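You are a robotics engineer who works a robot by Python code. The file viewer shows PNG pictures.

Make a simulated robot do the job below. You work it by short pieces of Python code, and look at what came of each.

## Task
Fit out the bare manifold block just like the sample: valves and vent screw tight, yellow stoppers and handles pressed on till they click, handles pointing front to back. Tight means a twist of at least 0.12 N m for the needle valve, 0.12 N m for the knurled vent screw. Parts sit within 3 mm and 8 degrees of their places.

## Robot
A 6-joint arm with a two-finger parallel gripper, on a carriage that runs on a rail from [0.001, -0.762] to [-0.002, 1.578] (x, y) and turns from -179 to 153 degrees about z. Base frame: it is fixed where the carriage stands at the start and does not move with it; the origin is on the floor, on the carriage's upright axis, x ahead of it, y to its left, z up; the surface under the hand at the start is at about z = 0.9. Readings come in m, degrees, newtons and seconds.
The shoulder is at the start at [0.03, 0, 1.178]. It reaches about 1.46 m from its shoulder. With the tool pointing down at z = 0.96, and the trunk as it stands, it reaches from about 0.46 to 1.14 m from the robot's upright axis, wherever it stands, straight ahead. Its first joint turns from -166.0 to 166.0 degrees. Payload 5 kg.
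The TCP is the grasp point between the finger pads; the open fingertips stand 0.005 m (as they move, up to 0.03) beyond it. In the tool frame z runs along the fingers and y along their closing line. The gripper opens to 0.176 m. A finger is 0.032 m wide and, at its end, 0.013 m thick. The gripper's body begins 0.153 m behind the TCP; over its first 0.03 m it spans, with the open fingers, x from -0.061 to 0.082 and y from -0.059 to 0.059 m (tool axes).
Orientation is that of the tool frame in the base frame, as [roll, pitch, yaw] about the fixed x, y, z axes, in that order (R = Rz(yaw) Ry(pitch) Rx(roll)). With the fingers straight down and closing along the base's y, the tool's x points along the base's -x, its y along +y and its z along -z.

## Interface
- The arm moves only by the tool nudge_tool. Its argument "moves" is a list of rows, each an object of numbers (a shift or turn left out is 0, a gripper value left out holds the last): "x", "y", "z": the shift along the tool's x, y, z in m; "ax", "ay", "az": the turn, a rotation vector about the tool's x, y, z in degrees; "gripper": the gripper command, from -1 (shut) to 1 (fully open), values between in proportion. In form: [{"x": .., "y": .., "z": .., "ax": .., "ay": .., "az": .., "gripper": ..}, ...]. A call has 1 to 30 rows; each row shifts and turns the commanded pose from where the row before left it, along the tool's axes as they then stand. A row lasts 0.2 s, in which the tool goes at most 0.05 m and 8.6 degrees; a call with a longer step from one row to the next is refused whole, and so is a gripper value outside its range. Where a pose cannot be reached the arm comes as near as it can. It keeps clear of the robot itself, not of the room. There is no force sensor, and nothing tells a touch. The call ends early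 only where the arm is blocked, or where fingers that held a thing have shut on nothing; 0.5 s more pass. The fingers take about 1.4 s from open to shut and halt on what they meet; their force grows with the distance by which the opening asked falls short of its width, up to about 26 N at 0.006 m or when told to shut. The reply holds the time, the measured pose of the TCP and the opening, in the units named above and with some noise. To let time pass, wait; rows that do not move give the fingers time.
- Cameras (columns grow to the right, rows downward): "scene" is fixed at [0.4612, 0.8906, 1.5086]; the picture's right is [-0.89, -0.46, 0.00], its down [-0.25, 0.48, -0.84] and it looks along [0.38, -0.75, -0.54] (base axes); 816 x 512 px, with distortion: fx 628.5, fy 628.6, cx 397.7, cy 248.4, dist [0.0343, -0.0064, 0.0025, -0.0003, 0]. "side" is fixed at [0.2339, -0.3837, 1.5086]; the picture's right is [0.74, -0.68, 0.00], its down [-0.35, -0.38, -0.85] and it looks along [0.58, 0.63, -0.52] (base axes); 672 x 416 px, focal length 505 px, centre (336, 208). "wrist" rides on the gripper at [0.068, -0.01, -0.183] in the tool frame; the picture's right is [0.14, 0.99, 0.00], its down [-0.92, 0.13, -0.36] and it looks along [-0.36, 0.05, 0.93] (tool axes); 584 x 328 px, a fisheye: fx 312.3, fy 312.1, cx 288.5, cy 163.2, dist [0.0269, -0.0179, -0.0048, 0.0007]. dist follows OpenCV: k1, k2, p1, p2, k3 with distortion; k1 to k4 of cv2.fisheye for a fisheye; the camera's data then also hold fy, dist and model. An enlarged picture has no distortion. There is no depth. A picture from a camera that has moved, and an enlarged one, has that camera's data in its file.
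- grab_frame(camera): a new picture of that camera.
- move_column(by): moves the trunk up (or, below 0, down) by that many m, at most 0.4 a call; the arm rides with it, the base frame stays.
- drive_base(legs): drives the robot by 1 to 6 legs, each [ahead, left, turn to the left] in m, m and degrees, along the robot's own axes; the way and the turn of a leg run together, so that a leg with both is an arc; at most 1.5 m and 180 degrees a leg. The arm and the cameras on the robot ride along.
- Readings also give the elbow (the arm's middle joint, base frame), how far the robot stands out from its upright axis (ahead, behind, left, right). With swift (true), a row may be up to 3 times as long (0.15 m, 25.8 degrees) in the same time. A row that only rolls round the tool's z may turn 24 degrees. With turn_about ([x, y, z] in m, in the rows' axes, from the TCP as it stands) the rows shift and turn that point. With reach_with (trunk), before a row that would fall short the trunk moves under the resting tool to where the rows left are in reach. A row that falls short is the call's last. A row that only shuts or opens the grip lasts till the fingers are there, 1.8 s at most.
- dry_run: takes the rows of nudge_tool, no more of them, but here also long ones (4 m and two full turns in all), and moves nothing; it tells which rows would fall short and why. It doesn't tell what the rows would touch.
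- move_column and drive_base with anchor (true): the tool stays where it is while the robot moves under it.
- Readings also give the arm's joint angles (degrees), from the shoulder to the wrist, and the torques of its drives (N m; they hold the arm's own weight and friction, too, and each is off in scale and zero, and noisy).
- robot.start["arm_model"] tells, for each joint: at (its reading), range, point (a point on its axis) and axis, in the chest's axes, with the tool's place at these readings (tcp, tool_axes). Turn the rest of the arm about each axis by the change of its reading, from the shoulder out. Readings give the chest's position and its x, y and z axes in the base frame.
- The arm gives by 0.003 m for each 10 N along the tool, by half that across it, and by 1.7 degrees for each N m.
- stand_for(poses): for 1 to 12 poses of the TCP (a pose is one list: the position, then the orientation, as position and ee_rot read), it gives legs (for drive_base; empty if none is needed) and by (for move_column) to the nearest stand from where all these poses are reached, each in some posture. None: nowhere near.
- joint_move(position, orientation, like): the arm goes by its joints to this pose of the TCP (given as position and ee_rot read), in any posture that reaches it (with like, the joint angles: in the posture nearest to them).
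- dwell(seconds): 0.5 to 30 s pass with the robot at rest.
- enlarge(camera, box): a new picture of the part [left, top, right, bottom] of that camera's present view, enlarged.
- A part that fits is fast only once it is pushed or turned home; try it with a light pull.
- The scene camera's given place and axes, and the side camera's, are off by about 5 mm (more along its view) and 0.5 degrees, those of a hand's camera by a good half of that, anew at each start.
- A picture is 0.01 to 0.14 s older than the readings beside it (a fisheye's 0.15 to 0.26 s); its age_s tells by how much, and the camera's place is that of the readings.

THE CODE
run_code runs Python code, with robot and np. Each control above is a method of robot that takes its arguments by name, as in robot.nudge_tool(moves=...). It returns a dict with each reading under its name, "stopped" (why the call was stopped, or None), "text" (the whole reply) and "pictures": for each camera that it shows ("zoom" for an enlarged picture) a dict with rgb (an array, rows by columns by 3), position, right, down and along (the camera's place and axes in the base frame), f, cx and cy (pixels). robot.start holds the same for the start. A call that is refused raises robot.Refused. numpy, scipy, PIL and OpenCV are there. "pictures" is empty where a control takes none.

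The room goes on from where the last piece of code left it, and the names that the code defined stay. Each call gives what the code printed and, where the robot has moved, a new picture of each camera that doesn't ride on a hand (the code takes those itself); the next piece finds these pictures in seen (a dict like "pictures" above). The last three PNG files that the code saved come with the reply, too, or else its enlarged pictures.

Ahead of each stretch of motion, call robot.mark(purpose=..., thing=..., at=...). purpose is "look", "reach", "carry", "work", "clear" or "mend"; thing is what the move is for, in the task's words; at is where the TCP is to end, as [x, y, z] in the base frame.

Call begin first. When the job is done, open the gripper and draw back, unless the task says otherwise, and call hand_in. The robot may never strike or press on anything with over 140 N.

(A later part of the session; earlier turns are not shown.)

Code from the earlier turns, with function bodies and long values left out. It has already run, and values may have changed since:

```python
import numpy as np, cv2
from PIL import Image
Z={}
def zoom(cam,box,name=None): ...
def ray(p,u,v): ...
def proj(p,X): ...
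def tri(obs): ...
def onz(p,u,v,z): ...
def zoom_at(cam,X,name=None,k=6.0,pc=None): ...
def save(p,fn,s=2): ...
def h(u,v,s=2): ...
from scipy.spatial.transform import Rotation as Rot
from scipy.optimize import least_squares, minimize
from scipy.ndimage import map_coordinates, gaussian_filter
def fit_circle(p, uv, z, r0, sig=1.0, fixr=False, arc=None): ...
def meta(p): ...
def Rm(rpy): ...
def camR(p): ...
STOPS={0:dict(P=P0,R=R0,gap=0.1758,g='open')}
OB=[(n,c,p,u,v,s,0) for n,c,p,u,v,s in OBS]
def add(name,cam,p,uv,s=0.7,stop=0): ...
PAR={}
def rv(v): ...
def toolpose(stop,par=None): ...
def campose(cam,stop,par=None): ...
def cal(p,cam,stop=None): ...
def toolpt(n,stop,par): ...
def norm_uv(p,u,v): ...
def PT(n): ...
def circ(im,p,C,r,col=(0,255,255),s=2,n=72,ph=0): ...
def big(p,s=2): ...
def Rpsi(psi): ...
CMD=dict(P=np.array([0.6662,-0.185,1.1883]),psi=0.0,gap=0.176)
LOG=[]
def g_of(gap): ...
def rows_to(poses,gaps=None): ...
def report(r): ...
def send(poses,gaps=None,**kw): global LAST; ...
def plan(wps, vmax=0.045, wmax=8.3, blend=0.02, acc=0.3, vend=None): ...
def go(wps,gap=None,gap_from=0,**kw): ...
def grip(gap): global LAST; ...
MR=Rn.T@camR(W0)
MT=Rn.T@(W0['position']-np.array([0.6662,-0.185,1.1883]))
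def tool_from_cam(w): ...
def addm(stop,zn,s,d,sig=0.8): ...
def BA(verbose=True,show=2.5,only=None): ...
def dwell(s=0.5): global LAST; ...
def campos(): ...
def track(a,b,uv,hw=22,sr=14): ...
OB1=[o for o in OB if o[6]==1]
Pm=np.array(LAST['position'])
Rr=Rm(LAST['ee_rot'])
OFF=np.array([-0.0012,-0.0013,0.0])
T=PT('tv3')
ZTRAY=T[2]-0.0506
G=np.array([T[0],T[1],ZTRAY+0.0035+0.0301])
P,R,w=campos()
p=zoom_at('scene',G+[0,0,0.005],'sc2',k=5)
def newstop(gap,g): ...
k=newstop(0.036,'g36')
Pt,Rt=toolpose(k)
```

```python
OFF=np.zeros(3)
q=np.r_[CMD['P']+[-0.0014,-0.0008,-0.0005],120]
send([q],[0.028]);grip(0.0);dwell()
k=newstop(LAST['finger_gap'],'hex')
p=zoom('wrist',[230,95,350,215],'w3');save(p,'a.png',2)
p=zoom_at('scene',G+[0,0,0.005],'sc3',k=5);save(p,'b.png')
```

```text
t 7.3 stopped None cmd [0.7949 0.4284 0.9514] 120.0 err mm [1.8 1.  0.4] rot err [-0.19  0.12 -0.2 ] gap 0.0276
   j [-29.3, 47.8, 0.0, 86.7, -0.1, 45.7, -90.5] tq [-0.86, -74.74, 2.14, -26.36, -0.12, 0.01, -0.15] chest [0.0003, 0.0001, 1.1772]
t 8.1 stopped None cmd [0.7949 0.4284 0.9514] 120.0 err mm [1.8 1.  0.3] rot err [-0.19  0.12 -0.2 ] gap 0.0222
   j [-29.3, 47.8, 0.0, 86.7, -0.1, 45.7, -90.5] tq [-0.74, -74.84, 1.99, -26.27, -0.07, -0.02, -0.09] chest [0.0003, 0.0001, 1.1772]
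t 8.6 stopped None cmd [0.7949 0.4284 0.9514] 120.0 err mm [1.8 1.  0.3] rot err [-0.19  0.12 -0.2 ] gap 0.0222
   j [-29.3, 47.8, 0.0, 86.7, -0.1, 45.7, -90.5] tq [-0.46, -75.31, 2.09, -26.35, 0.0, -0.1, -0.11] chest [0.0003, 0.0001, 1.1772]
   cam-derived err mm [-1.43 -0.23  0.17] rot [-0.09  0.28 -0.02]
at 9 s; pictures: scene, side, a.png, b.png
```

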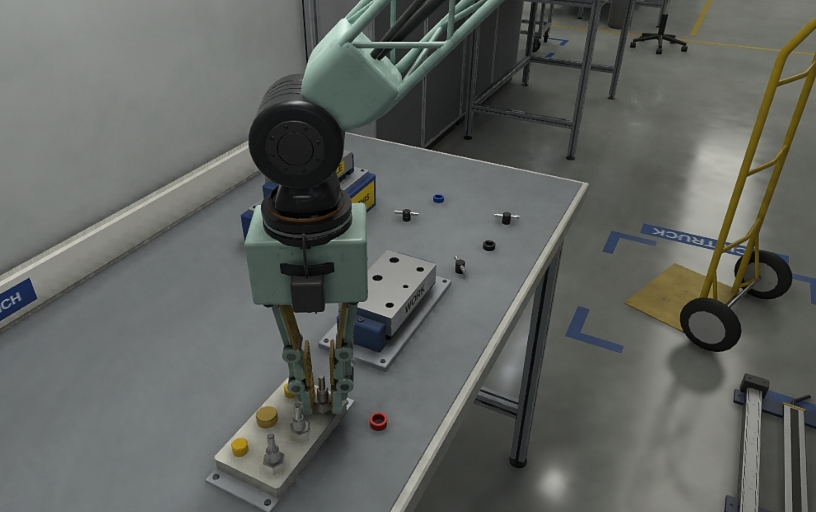

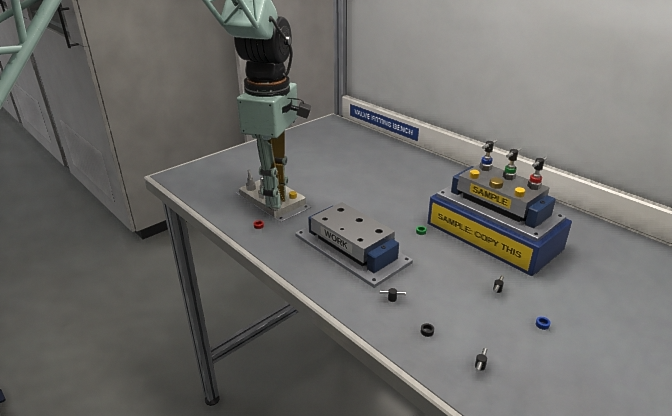

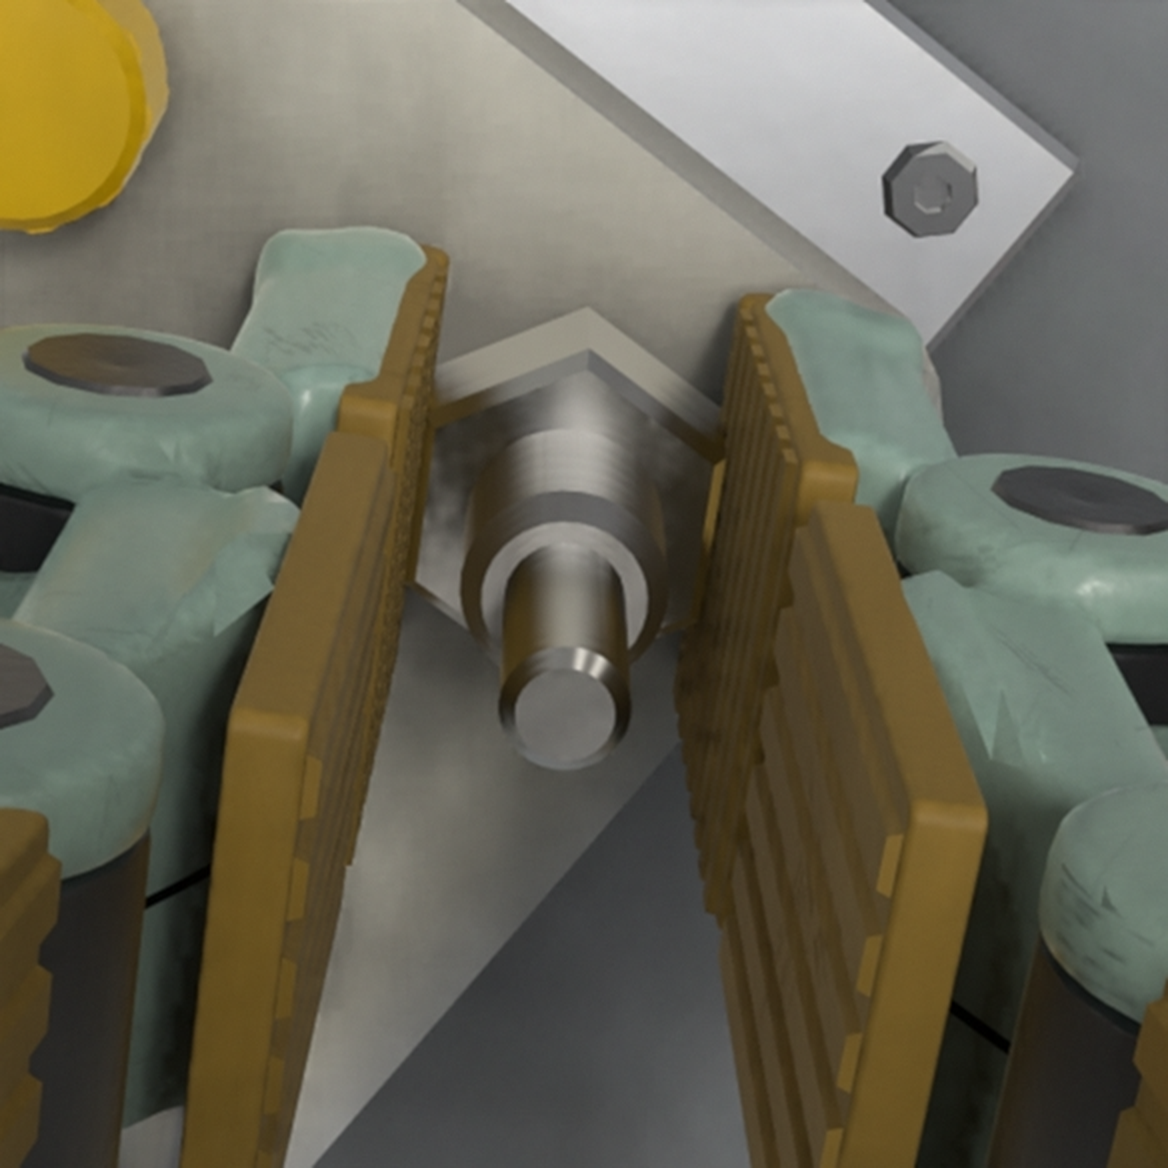

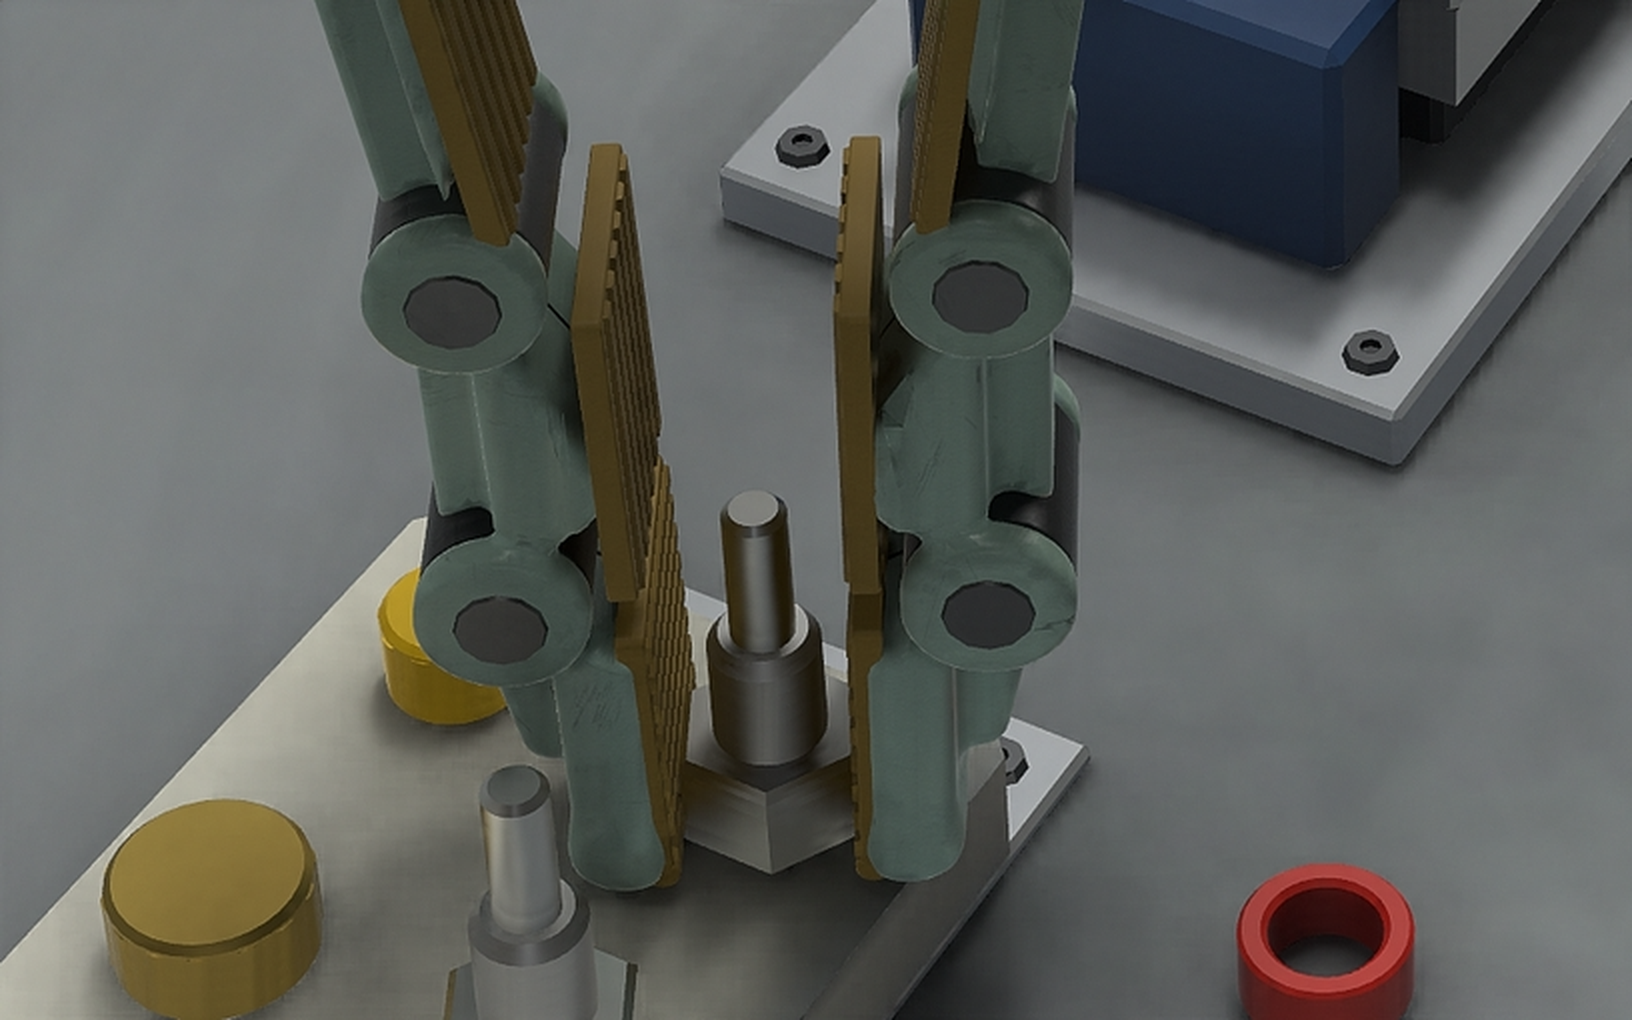

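```python
addm(k,'w3',2,{'tscr2':(933,193),'@A-':(119,361),'@A+':(1088,497),'@T-n':(446,252),'@T+n':(742,294)})
addm(k,'sc3',2,{'@A-f':(500,631),'@B-f':(452,313),'@A+f':(989,616),'@B+f':(980,298)})
addm(k,'w3',2,{'tv3g':(565,716)});addm(k,'sc3',2,{'tv3g':(752.5,508)})
STOPS[1].update(cmd=LOG[1][0]['P'],psi=120);STOPS[0].update(cmd=np.array([0.6662,-0.185,1.1883]),psi=0)
for s in STOPS.values():
    s['Pr']=s['P'].copy();s['P']=(s['Pr']+s['cmd'])/2
SP=np.array([.0008]*3+[.002]*3)
BA(show=1.5,only=['v1','v2','v3','tv3','tv3g','blue'])
for i,s in STOPS.items():
    Pt,Rt=toolpose(i);print(i,'true-cmd',(Pt-s['cmd'])*1000,Rot.from_matrix(Rt@Rpsi(s['psi']).T).as_rotvec(degrees=True))
print('stem top in tool',Rt.T@(PT('tv3g')-Pt))
```

```text
rms 0.3779662795330077
('cam', 'scene') [ 2.8  -3.91 10.14  1.53  2.61 -5.36] +- [1.1  1.   1.45 0.8  1.22 0.86]
('cam', 'side') [ 0.67  2.92 -0.69 -1.05 -0.11  4.64] +- [1.18 1.07 1.58 0.85 1.15 0.94]
('cam', 'wrist') [ 0.77  1.35  1.06 -4.05  1.61 -5.85] +- [0.28 0.38 0.77 1.35 1.13 0.73]
('feat', 'A') [ 17.42  18.27 -39.78] +- [0.16 0.24 0.74]
('feat', 'B') [ 17.36  19.4  -89.59] +- [0.18 0.27 0.75]
('feat', 'T') [15.82  0.59  5.01] +- [0.15 0.27 0.67]
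('stop', 0) [-0.18  0.09  0.26  0.21 -1.28 -0.49] +- [0.63 0.75 0.55 0.92 1.48 1.17]
('pt', 'v1') [839.5  262.98 960.53] +- [0.48 0.46 0.86]
('pt', 'v2') [839.59 209.03 960.52] +- [0.48 0.47 0.86]
('pt', 'v3') [839.66 154.99 960.53] +- [0.5  0.49 0.86]
('pt', 'tv3') [795.19 428.78 968.46] +- [0.46 0.48 0.86]
('pt', 'blue') [ 903.02 -161.83  907.95] +- [0.77 0.81 0.89]
('grip', 'open') [ 0.01 -0.   -0.02  0.  ] +- [0.1  0.01 0.19 0.1 ]
('grip', 'g36') [-0.51 25.04 -0.1  -2.15] +- [0.28 0.3  0.18 3.36]
('stop', 1) [-0.6  -0.03 -0.41 -0.93 -0.06  1.2 ] +- [0.44 0.46 0.44 1.27 1.3  1.44]
('stop', 2) [0.37 0.07 0.35 0.91 0.37 0.1 ] +- [0.44 0.46 0.46 1.63 1.55 1.71]
('stop', 3) [ 0.45  0.14 -0.18  0.01  0.03 -0.52] +- [0.44 0.46 0.5  1.72 1.64 1.78]
('grip', 'hex') [-0.68 24.4   0.08  0.14] +- [0.27 0.39 0.18 3.7 ]
('pt', 'tv3g') [795.35 428.9  968.45] +- [0.47 0.49 0.88]
0 true-cmd [-0.1784  0.0922  0.2573] [ 0.0118 -0.0732 -0.0278]
1 true-cmd [-1.4367 -0.9276 -0.3565] [-0.1401  0.1349 -0.0604]
2 true-cmd [0.4109 0.1985 0.7924] [-0.087   0.1851 -0.1096]
3 true-cmd [ 0.5318  0.3208 -0.0517] [-0.1377  0.2011 -0.1392]
stem top in tool [-0.0002  0.0001 -0.0171]
at 9 s; pictures: none, as the robot has not moved
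```

```python
H=PT('v3');ZB=H[2]
robot.mark(purpose='carry',thing='needle valve',at=[float(H[0]),float(H[1]),float(ZB+0.038)])
c=CMD['P']
go([[c[0],c[1],c[2]+0.03,120,0.02],[c[0],c[1],1.04,125],[H[0],H[1],1.035,175],[H[0],H[1],1.018,175,0.012]],blend=0.035)
dwell(0.8)
def newstop(gap,g):
    P,R,w=campos();k=max(STOPS)+1
    STOPS[k]=dict(P=(P+np.array(LAST['position'])+2*CMD['P'])/4,R=Rot.from_matrix([R,Rm(LAST['ee_rot'])]).mean().as_matrix(),gap=gap,g=g,cmd=CMD['P'].copy(),psi=CMD['psi']);print('stop',k);return k
k=newstop(0.0222,'hex')
p=zoom('wrist',[190,55,390,255],'w4');save(p,'a.png',2.5)
p=zoom_at('scene',H+[0,0,0.03],'sc4',k=5);save(p,'b.png')
p=zoom_at('side',H+[0,0,0.05],'sd4',k=5);save(p,'c.png')
```

```text
rows 12
t 11.5 stopped None cmd [0.8397 0.155  1.018 ] 175.0 err mm [-0.5 -0.3  0.6] rot err [-0.18  0.22  0.1 ] gap 0.0222
   j [-10.8, 40.3, 0.0, 93.6, -0.2, 46.3, -164.2] tq [-0.81, -68.56, 1.57, -26.49, -0.12, -0.05, -0.01] chest [0.0001, 0.0001, 1.1773]
t 12.3 stopped None cmd [0.8397 0.155  1.018 ] 175.0 err mm [-0.6 -0.2  0.3] rot err [-0.18  0.22  0.1 ] gap 0.0222
   j [-10.8, 40.3, 0.0, 93.6, -0.1, 46.3, -164.2] tq [-1.02, -69.24, 1.6, -26.68, -0.06, -0.16, -0.09] chest [0.0003, 0.0001, 1.1772]
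   cam-derived err mm [-2.09 -1.98 -0.13] rot [-0.09  0.22  0.07]
stop 4
at 12 s; pictures: scene, side, a.png, b.png, c.png
```

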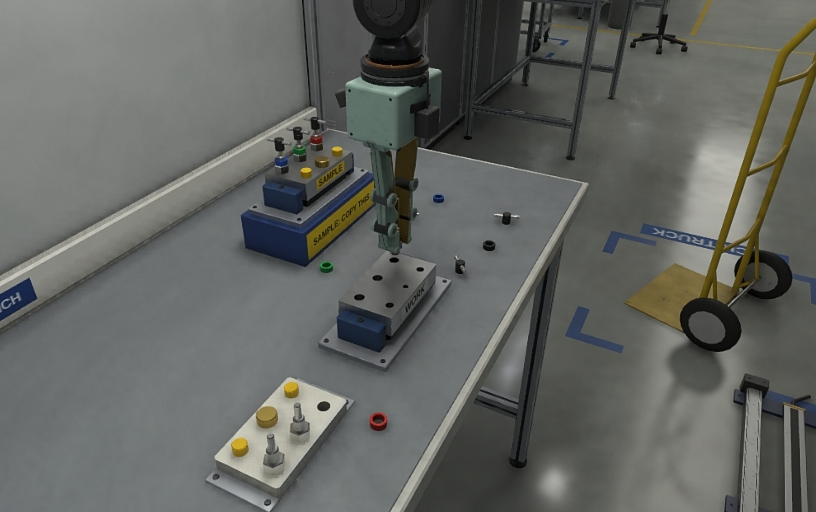

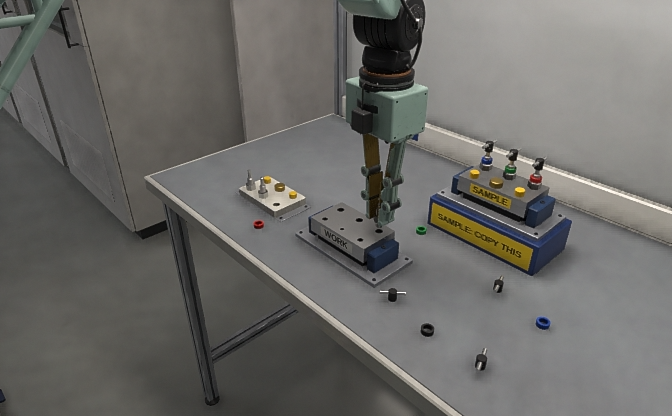

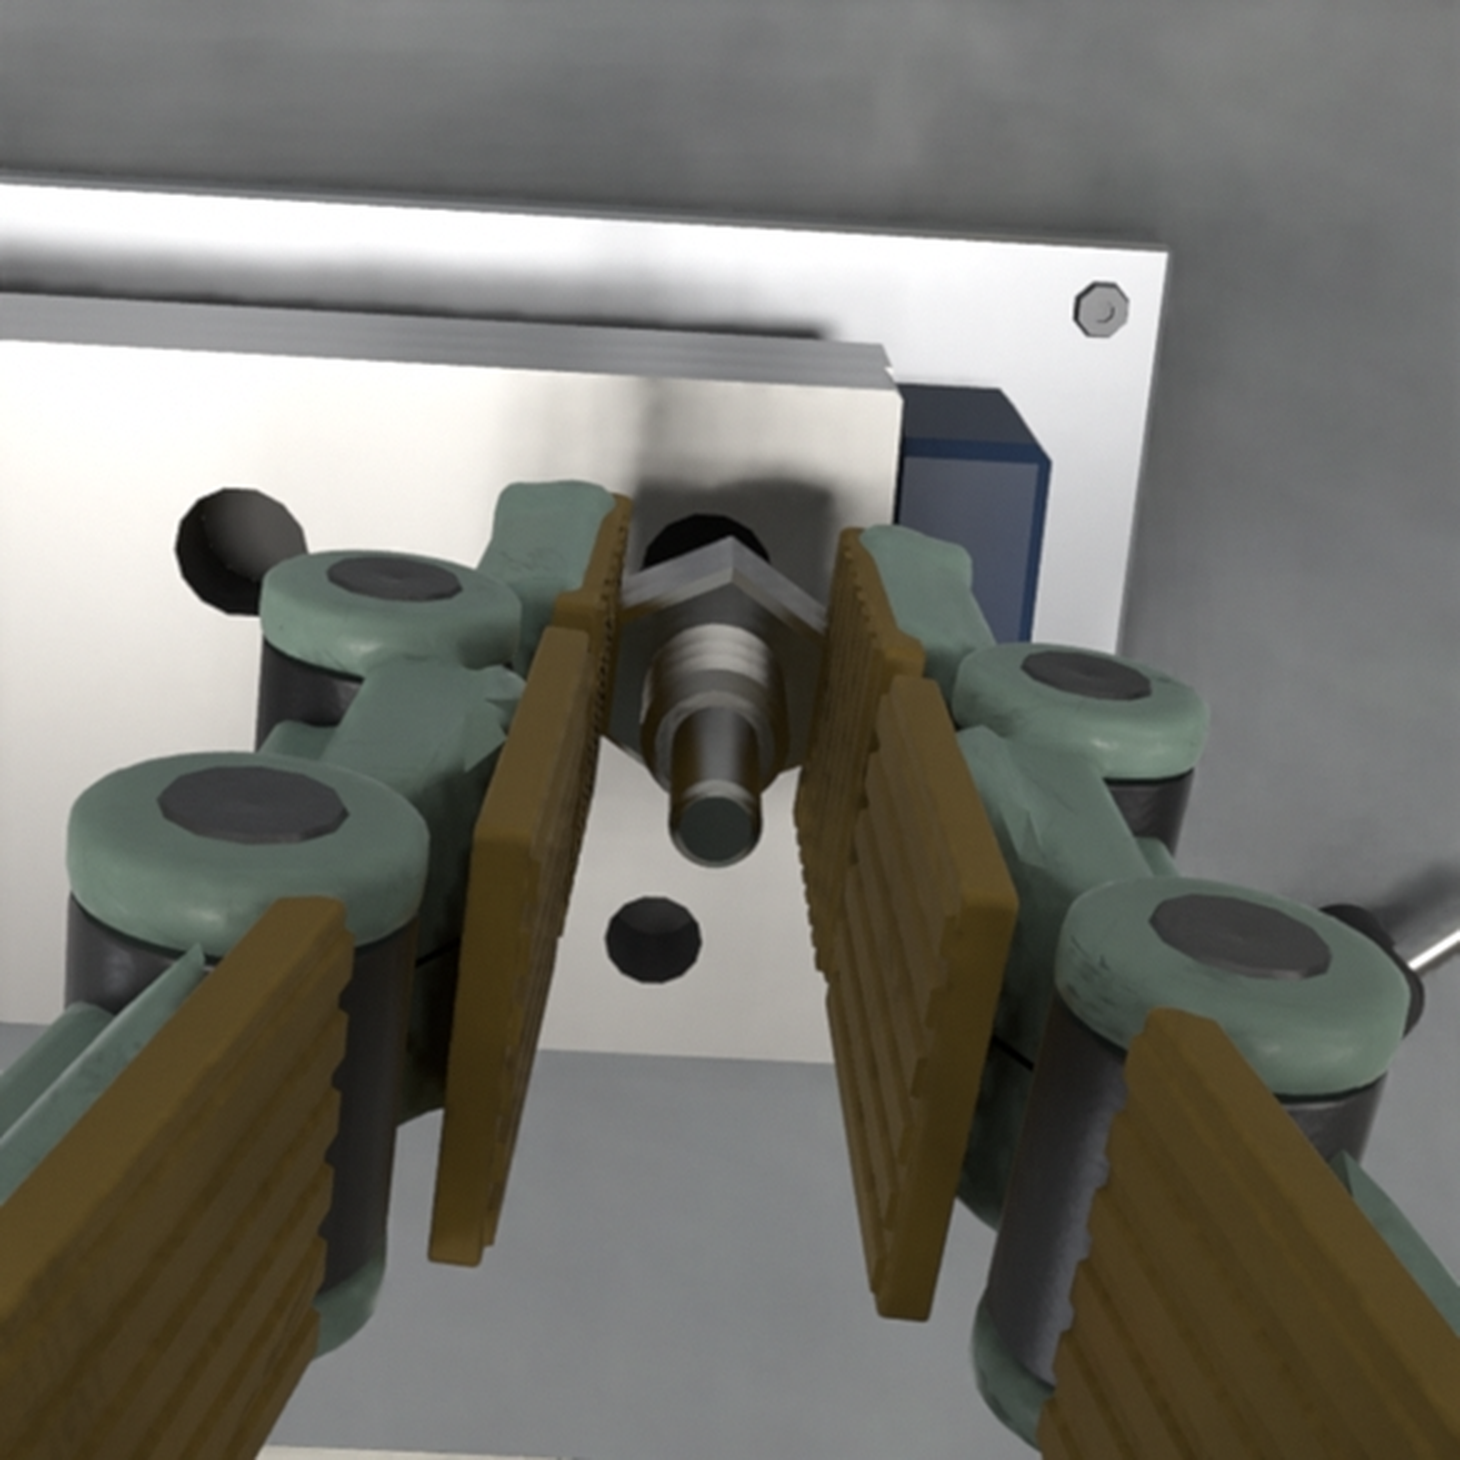

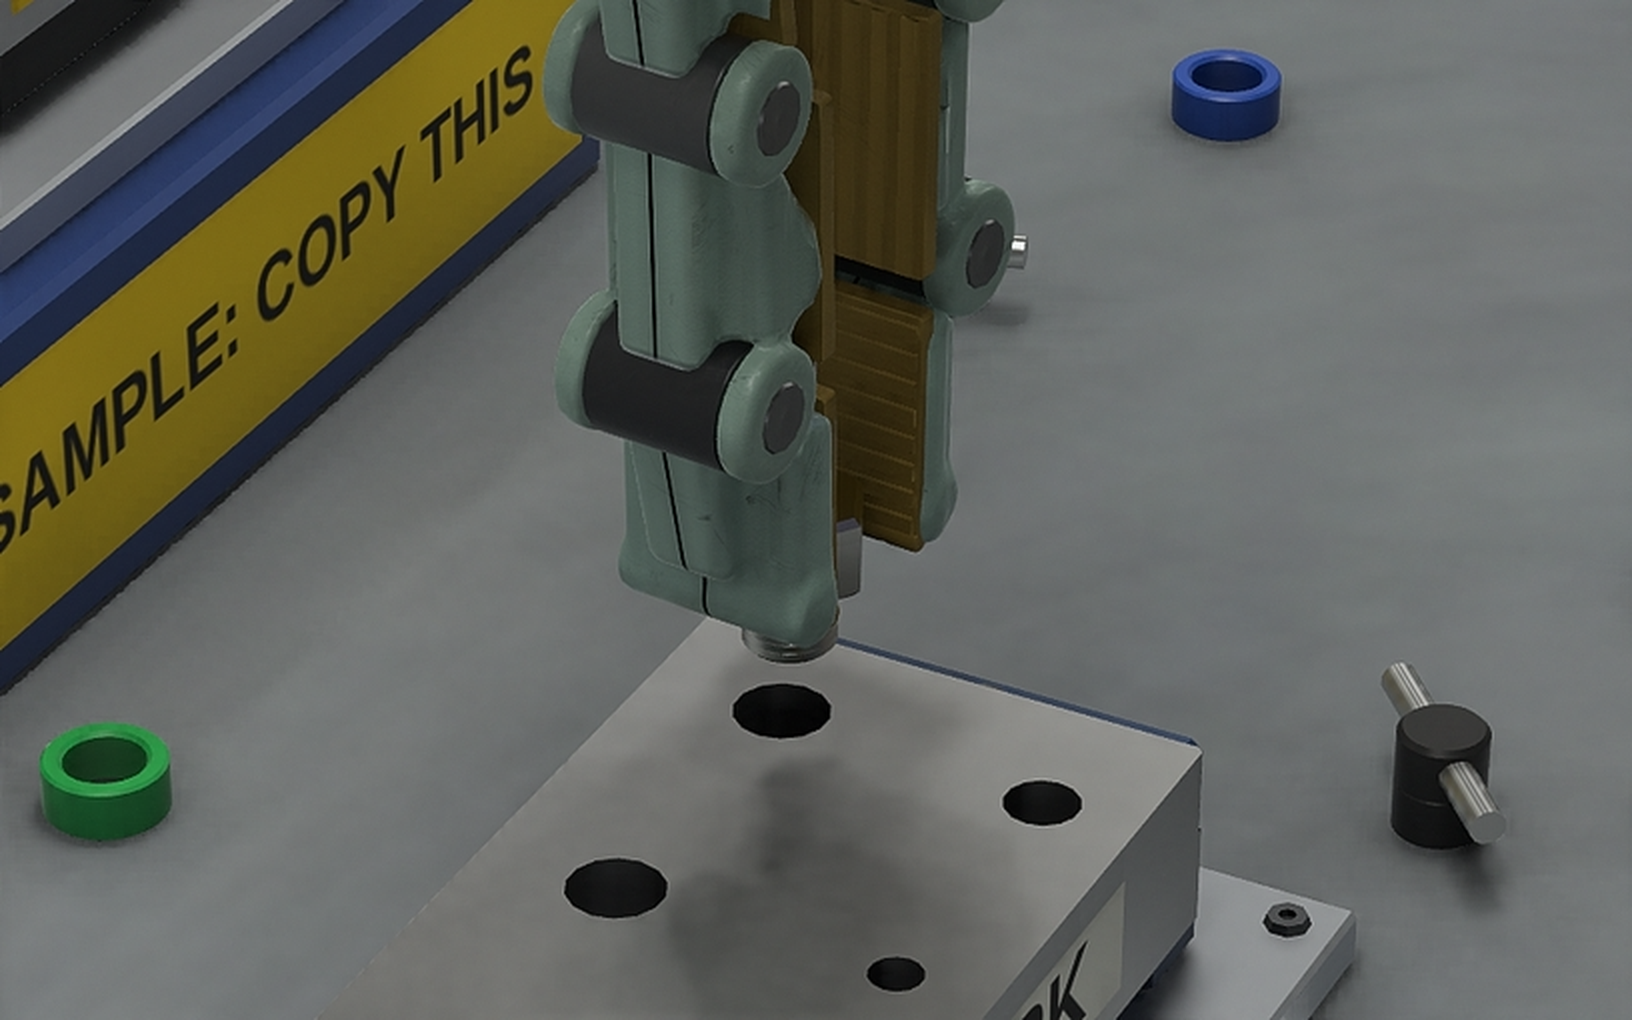

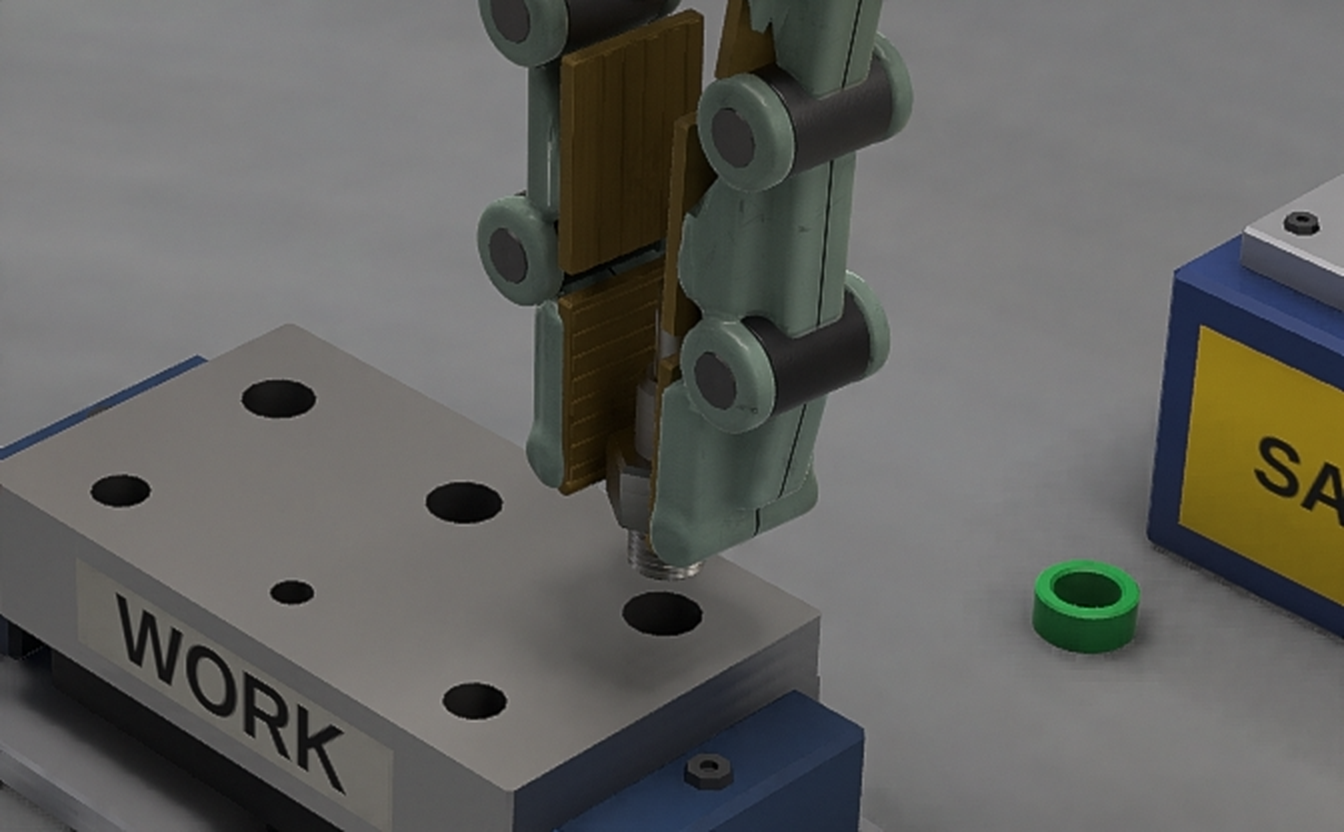

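```python
addm(k,'w4',2.5,{'@A-':(395,578),'@A+':(1086,673),'@B-':(255,803),'@B+':(1238,935),'scrA':(1105,311)})
addm(k,'sc4',2,{'@A-f':(783,418),'@B-f':(777,119),'@A+f':(986,254)})
addm(k,'sd4',2,{'@A+f':(714,381),'@B+f':(733,138),'@A-f':(507,255)})
p=cal(Z['w4'],'wrist',k)
for n,uv,r_,arc in(('s2',(653,940),0.0059,None),('v2',(242,551),0.0076,(-70,170))):
    C,rr,px=fit_circle(p,h(*uv,2.5),ZB,r_,arc=arc);print(n,C,rr,px-h(*uv,2.5));add(n,'wrist',Z['w4'],px,0.4,k)
BA(show=1.5,only=['v1','v2','v3','tv3','tv2'])
def showstops(ks=None):
    for i,s in STOPS.items():
        if ks is None or i in ks:
            Pt,Rt=toolpose(i);print(i,'true-cmd',(Pt-s['cmd'])*1000,Rot.from_matrix(Rt@Rpsi(s['psi']).T).as_rotvec(degrees=True))
showstops();Pt,Rt=toolpose(k)
tip=Pt+Rt@[0,0,0.045];print('tip-hole',(tip-PT('v3'))*1000)
def crop_overlay(p,X,circles,hw=80,s=5):
    u,v=proj(p,X);u=int(u);v=int(v);q=dict(p);l=max(u-hw,0);t=max(v-hw,0)
    sub=np.zeros((2*hw,2*hw,3),np.uint8);c=p['rgb'][t:t+2*hw,l:l+2*hw];sub[:c.shape[0],:c.shape[1]]=c
    q['rgb']=sub;q['cx']=p['cx']-l;q['cy']=p['cy']-t
    im=big(q,s)
    for C,r_ in circles: circ(im,q,C,r_,s=s)
    return im
cs=[(tip,0.007),(PT('v3'),0.0076)]
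Image.fromarray(np.hstack([crop_overlay(cal(Z['sc4'],'scene'),tip,cs,60,6),crop_overlay(cal(Z['sd4'],'side'),tip,cs,60,6)])).save('a.png')
```

```text
s2 [0.7927 0.1595 0.9605] 0.005956961834062895 [0.0186 0.0012]
v2 [0.8396 0.2095 0.9605] 0.007632411849933357 [-0.1738  0.5831]
rms 0.39943102544056786
 big @A+ wrist 3 [-1.5512  0.0683]
('cam', 'scene') [ 2.87 -3.95 10.22  1.42  2.53 -5.32] +- [1.03 0.96 1.4  0.77 1.12 0.84]
('cam', 'side') [ 0.65  2.98 -0.46 -0.97 -0.17  4.64] +- [1.11 1.04 1.5  0.82 1.08 0.87]
('cam', 'wrist') [ 0.85  1.36  1.12 -4.15  1.39 -6.01] +- [0.24 0.37 0.76 1.26 0.93 0.68]
('feat', 'A') [ 17.41  18.24 -39.76] +- [0.12 0.23 0.73]
('feat', 'B') [ 17.27  19.41 -89.53] +- [0.16 0.26 0.74]
('feat', 'T') [15.82  0.56  5.01] +- [0.15 0.26 0.67]
('stop', 0) [-0.22  0.21  0.2   0.44 -1.21 -0.45] +- [0.57 0.69 0.51 0.87 1.4  1.11]
('pt', 'v1') [839.46 263.06 960.53] +- [0.42 0.42 0.83]
('pt', 'v2') [839.59 209.16 960.51] +- [0.41 0.4  0.83]
('pt', 'v3') [839.62 155.1  960.53] +- [0.44 0.43 0.83]
('pt', 'tv2') [795.12 478.84 968.51] +- [0.47 0.53 0.85]
('pt', 'tv3') [795.15 428.83 968.48] +- [0.42 0.46 0.84]
('grip', 'open') [ 0.01 -0.    0.02  0.  ] +- [0.1  0.01 0.19 0.1 ]
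('grip', 'g36') [-0.47 25.09 -0.05 -1.7 ] +- [0.27 0.29 0.18 3.32]
('stop', 1) [-0.58  0.01 -0.36 -1.04  0.04  1.15] +- [0.4  0.44 0.4  1.22 1.26 1.42]
('stop', 2) [0.38 0.12 0.4  0.79 0.42 0.01] +- [0.41 0.44 0.42 1.63 1.54 1.7 ]
('stop', 3) [ 0.38  0.21 -0.31 -0.02 -0.24 -0.31] +- [0.41 0.44 0.45 1.71 1.63 1.78]
('grip', 'hex') [-0.68 24.21  0.04  0.59] +- [0.26 0.27 0.17 3.23]
('stop', 4) [ 0.08 -0.28  0.11 -0.22  0.51  0.05] +- [0.4  0.43 0.4  1.36 1.65 1.65]
0 true-cmd [-0.2173  0.2138  0.1966] [ 0.025  -0.0694 -0.0257]
1 true-cmd [-1.4243 -0.8827 -0.3059] [-0.1467  0.1405 -0.0629]
2 true-cmd [0.4235 0.248  0.8361] [-0.0937  0.1879 -0.1143]
3 true-cmd [ 0.4644  0.3846 -0.188 ] [-0.1391  0.1856 -0.1276]
4 true-cmd [-0.5804 -0.8225  0.1484] [-0.1514  0.2471  0.0903]
tip-hole [-0.7325 -1.0471 12.6227]
at 12 s; pictures: a.png
```

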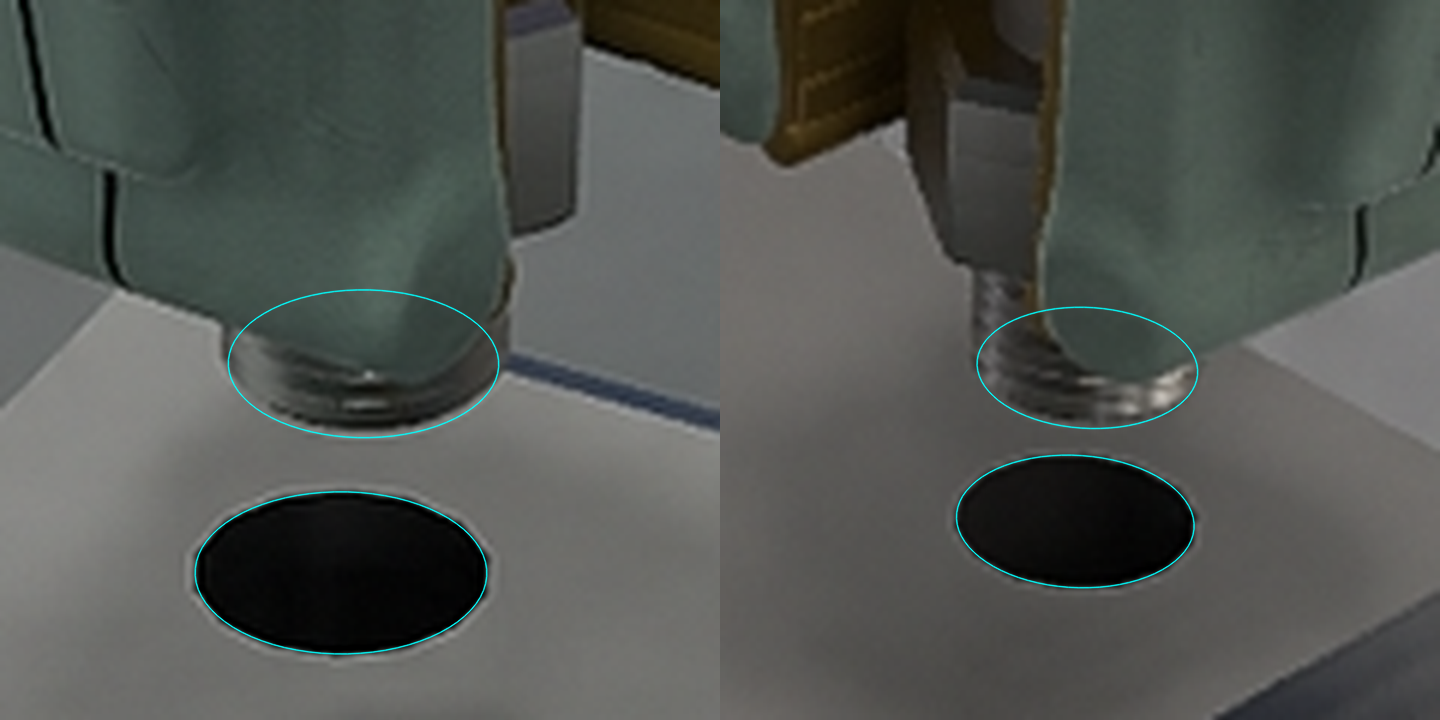

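```python
def prN(p,P):
    d=P-p['position'];c=d@p['along'];return np.stack([p['cx']+p['f']*(d@p['right'])/c,p['cy']+p['f']*(d@p['down'])/c],-1)
def find_disc(p,C,n,r,sr=14,chan=None,sign=1,sig=1.0):
    im=p['rgb'].astype(float);g=np.log(im[...,1]+12) if chan is None else chan(im)
    gx=gaussian_filter(g,sig,order=(0,1));gy=gaussian_filter(g,sig,order=(1,0))
    n=np.array(n,float);a=np.cross(n,[0.3,0.5,0.81]);a/=np.linalg.norm(a);b=np.cross(n,a)
    th=np.linspace(0,2*np.pi,72,endpoint=False);U=prN(p,C+r*(np.outer(np.cos(th),a)+np.outer(np.sin(th),b)));c=prN(p,C)
    if not(0<c[0]<g.shape[1] and 0<c[1]<g.shape[0]): return c,0
    T=np.roll(U,-1,0)-np.roll(U,1,0);N=np.stack([T[:,1],-T[:,0]],1);N/=np.linalg.norm(N,axis=1)[:,None];N*=np.sign(((U-c)*N).sum(1))[:,None]
    def ed(s):
        s=np.atleast_2d(s);X=U[None]+s[:,None];co=[X[...,1],X[...,0]]
        return sign*(map_coordinates(gx,co,order=1)*N[:,0]+map_coordinates(gy,co,order=1)*N[:,1])
    def sc_(s): return np.sqrt(np.clip(ed(s),0,None)).mean(1)
    S=np.stack(np.meshgrid(np.arange(-sr,sr+1.),np.arange(-sr,sr+1.)),-1).reshape(-1,2);s=S[sc_(S).argmax()]
    S=s+np.stack(np.meshgrid(np.arange(-1,1.01,.1),np.arange(-1,1.01,.1)),-1).reshape(-1,2);s=S[sc_(S).argmax()]
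    return c+s,(ed(s)>0.05).mean()
def tipz(gap):  # fingertip reach past the TCP
    return np.interp(gap,[0,0.016,0.022,0.036,0.06,0.176],[0.0265,0.0285,0.0292,0.0301,0.0301,0.005])
HOLES={'v1':0.0076,'v2':0.0076,'v3':0.0076,'s1':0.00595,'s2':0.00595,'vent':0.00413}
def locate(holes=(),verbose=False,guess=None):
    gap=LAST['finger_gap'];P=CMD['P'].copy() if guess is None else np.array(guess);R=Rm(LAST['ee_rot']);obs=[];pics={}
    dz=tipz(gap)-0.005
    for cam in('scene','side'):
        p=cal(zoom_at(cam,P+[0,0,0.012],k=4.6),cam);pics[cam]=p
        sx=np.sign(R[:,0]@(p['position']-P));v=(p['position']-P)/np.linalg.norm(p['position']-P)
        if abs(v@R[:,0])<0.2: continue
        for f in'AB':
            for sg in(1,-1):
                F=PAR[('feat',f)];x=np.array([sx*(F[0]-0.0002),sg*(gap/2+F[1]-0.0006),F[2]+dz])
                uv,s=find_disc(p,P+R@x,R[:,0],0.0056)
                if verbose: print(cam,f,sg,(uv-prN(p,P+R@x)).round(1),round(s,2))
                if s>0.8: obs.append((cam,p,x,uv,0.6))
    pw=zoom('wrist',[170,25,410,265]);d=PAR[('cam','wrist')]
    def wc(P,R):
        q=dict(pw);Rc=R@MR@rv(d[3:]);q.update(position=P+R@(MT+MR@d[:3]),right=Rc[:,0],down=Rc[:,1],along=Rc[:,2]);return q
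    for n in holes:
        uv,s=find_disc(wc(P,R),PT(n),[0,0,1],HOLES[n],sr=10)
        if verbose: print('wrist',n,(uv-prN(wc(P,R),PT(n))).round(1),round(s,2))
        if s>0.7: obs.append(('wrist',None,PT(n),uv,0.4))
    def res(x):
        P2=P+x[:3];R2=rv(x[3:6])@R;o=[x[:3]/0.003,x[3:6]/0.002,x[6:]/0.0003]
        for cam,p,X,uv,s in obs: o.append(((prN(wc(P2,R2),X) if p is None else prN(p,P2+R2@(X+[0,np.sign(X[1])*x[6],0])))-uv)/s)
        return np.concatenate(o)
    sol=least_squares(res,np.zeros(7),x_scale=0.001,loss='soft_l1',f_scale=1.5);x=sol.x;sd=np.sqrt(np.diag(np.linalg.inv(sol.jac.T@sol.jac)))
    P2=P+x[:3];R2=rv(x[3:6])@R;pics['wrist']=wc(P2,R2)
    print('   located: true-cmd mm',((P2-CMD['P'])*1000).round(2),'+-',(sd[:3]*1000).round(2),'rot',Rot.from_matrix(R2@Rpsi(CMD['psi']).T).as_rotvec(degrees=True).round(2),'n',[o[0][:2] for o in obs],'res',np.abs(sol.fun[7:]).max().round(1) if obs else None)
    return P2,R2,pics
Pt,Rt,pics=locate(['v1','v2','s1','s2','vent'],True)
H=PT('v3');ZB=H[2]
go([[H[0]+0.0003,H[1]+0.0006,ZB+0.045+0.001,175,0.006]]);dwell()
Pt,Rt,pics=locate(['v1','v2','s1','s2','vent'],True)
tip=Pt+Rt@[0,0,0.045];print('tip-hole',(tip-H)*1000)
save(pics['side'],'a.png',1.5)
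```

```text
scene A 1 [2.5 0.1] 0.93
scene A -1 [ 3.2 -0.5] 0.97
scene B 1 [3.4 0.1] 0.89
scene B -1 [ 3.8 -0.5] 0.92
side A 1 [0.1 1.1] 0.97
side A -1 [0.6 1.3] 0.96
side B 1 [-0.2  0.7] 0.94
side B -1 [-0.1  1. ] 0.96
wrist v1 [0. 0.] 0
wrist v2 [-1.9 -1.9] 0.79
wrist s1 [-2.2 -1.7] 0.71
wrist s2 [-1.9 -1.6] 1.0
wrist vent [-7.4  6.9] 0.14
   located: true-cmd mm [-0.71 -0.7   0.02] +- [0.07 0.08 0.1 ] rot [-0.19  0.16  0.12] n ['sc', 'sc', 'sc', 'sc', 'si', 'si', 'si', 'si', 'wr', 'wr', 'wr'] res 0.8
rows 3
t 13.1 stopped None cmd [0.8399 0.1557 1.0065] 175.0 err mm [ 0.7 -2.   0.9] rot err [-0.01 -0.1   0.1 ] gap 0.0222
   j [-10.8, 40.9, 0.0, 93.9, 0.0, 45.1, -164.3] tq [-0.62, -70.81, 1.87, -27.72, -0.1, 0.23, -0.05] chest [0.0003, 0.0001, 1.1772]
t 13.6 stopped None cmd [0.8399 0.1557 1.0065] 175.0 err mm [ 0.8 -2.1  1.1] rot err [ 0.08 -0.21  0.1 ] gap 0.0222
   j [-10.8, 40.9, 0.0, 94.0, 0.1, 44.9, -164.3] tq [-1.0, -69.78, 1.39, -25.64, -0.13, -0.18, -0.09] chest [0.0003, 0.0001, 1.1772]
scene A 1 [ 0.3 -2.4] 0.94
scene A -1 [ 0.9 -2.7] 0.94
scene B 1 [ 0.7 -2.2] 0.99
scene B -1 [ 1.2 -2.8] 0.89
side A 1 [ 2.4 -0.4] 1.0
side A -1 [ 2.7 -0.1] 0.96
side B 1 [ 2.2 -1. ] 1.0
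side B -1 [ 2.4 -0.7] 0.97
wrist v1 [0. 0.] 0
wrist v2 [-2.5 -0.4] 0.76
wrist s1 [-2.5 -0.6] 0.5
wrist s2 [-2.9 -0.6] 1.0
wrist vent [-3.4 -7.7] 0.14
   located: true-cmd mm [ 0.18 -0.98  0.46] +- [0.08 0.08 0.1 ] rot [ 0.06 -0.16  0.15] n ['sc', 'sc', 'sc', 'sc', 'si', 'si', 'si', 'si', 'wr', 'wr'] res 0.8
tip-hole [ 0.599  -0.3282  1.4607]
at 14 s; pictures: scene, side, a.png
```

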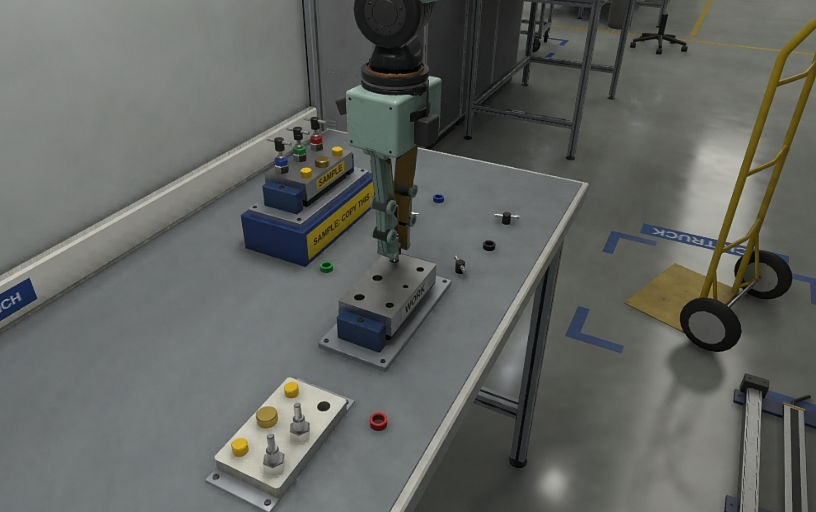

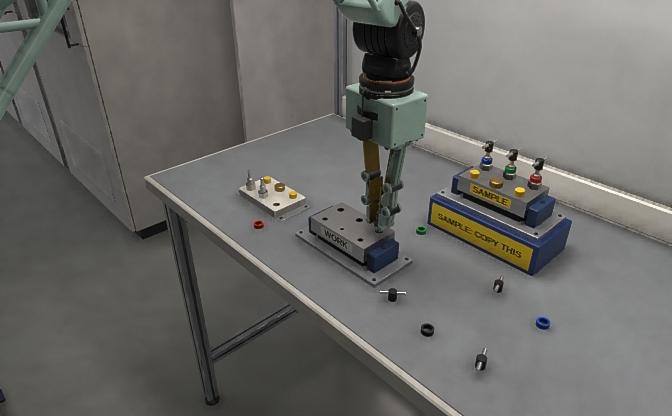

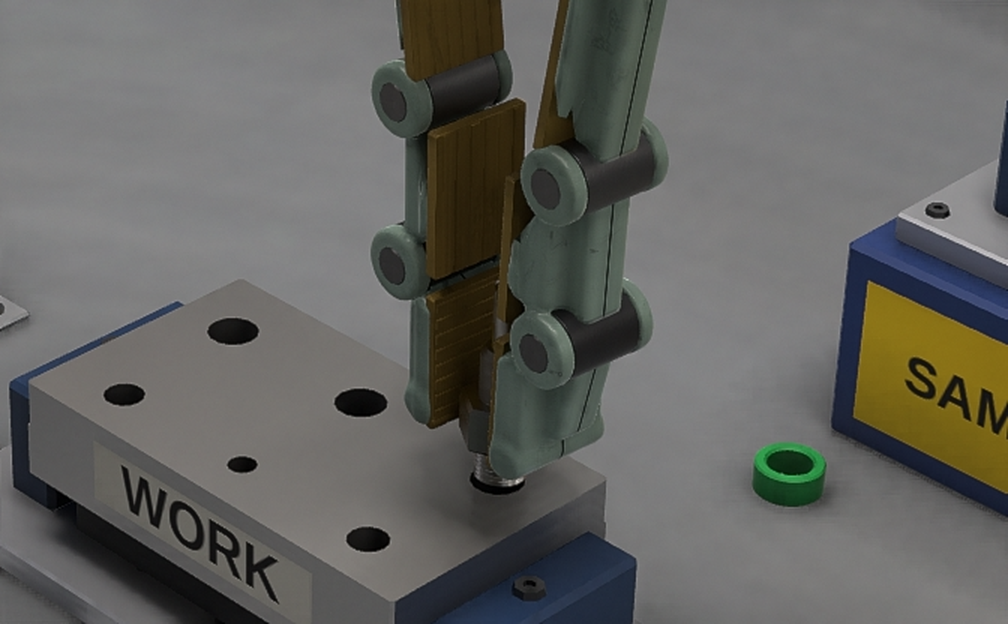

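```python
ZS=ZB+0.0329
c=CMD['P']+[-0.0005,0.0003,0]
go([[c[0],c[1],c[2]-0.001,175,0.002],[c[0],c[1],ZS+0.003,175,0.004]],blend=0.001);dwell()
Pt,Rt,pics=locate(['v2','s2'])
tip=Pt+Rt@[0,0,0.045];print('tip-hole',(tip-H)*1000,'above seat',(Pt[2]-ZS)*1000)
save(pics['side'],'a.png',1.5);save(pics['wrist'],'b.png',1.5)
```

```text
rows 4
t 14.5 stopped None cmd [0.8394 0.156  0.9964] 175.0 err mm [ 0.1 -1.3  1.7] rot err [-0.02 -0.2   0.1 ] gap 0.0222
   j [-10.8, 41.4, 0.0, 94.3, 0.0, 44.2, -164.2] tq [-1.48, -66.6, 1.59, -24.91, 0.2, -0.05, -0.2] chest [0.0002, 0.0, 1.1773]
t 15.0 stopped None cmd [0.8394 0.156  0.9964] 175.0 err mm [ 0.1 -1.3  1.7] rot err [-0.02 -0.2   0.1 ] gap 0.0222
   j [-10.8, 41.4, 0.0, 94.3, 0.0, 44.2, -164.2] tq [-1.59, -67.41, 1.75, -24.85, 0.34, -0.27, -0.15] chest [0.0002, 0.0, 1.1772]
   located: true-cmd mm [ 0.11 -0.8   1.57] +- [0.07 0.08 0.11] rot [-0.02 -0.16  0.13] n ['sc', 'sc', 'sc', 'sc', 'si', 'si', 'si', 'si', 'wr', 'wr'] res 1.2
tip-hole [ 0.0323  0.0886 -7.5282] above seat 4.571642559222822
at 15 s; pictures: scene, side, a.png, b.png
```

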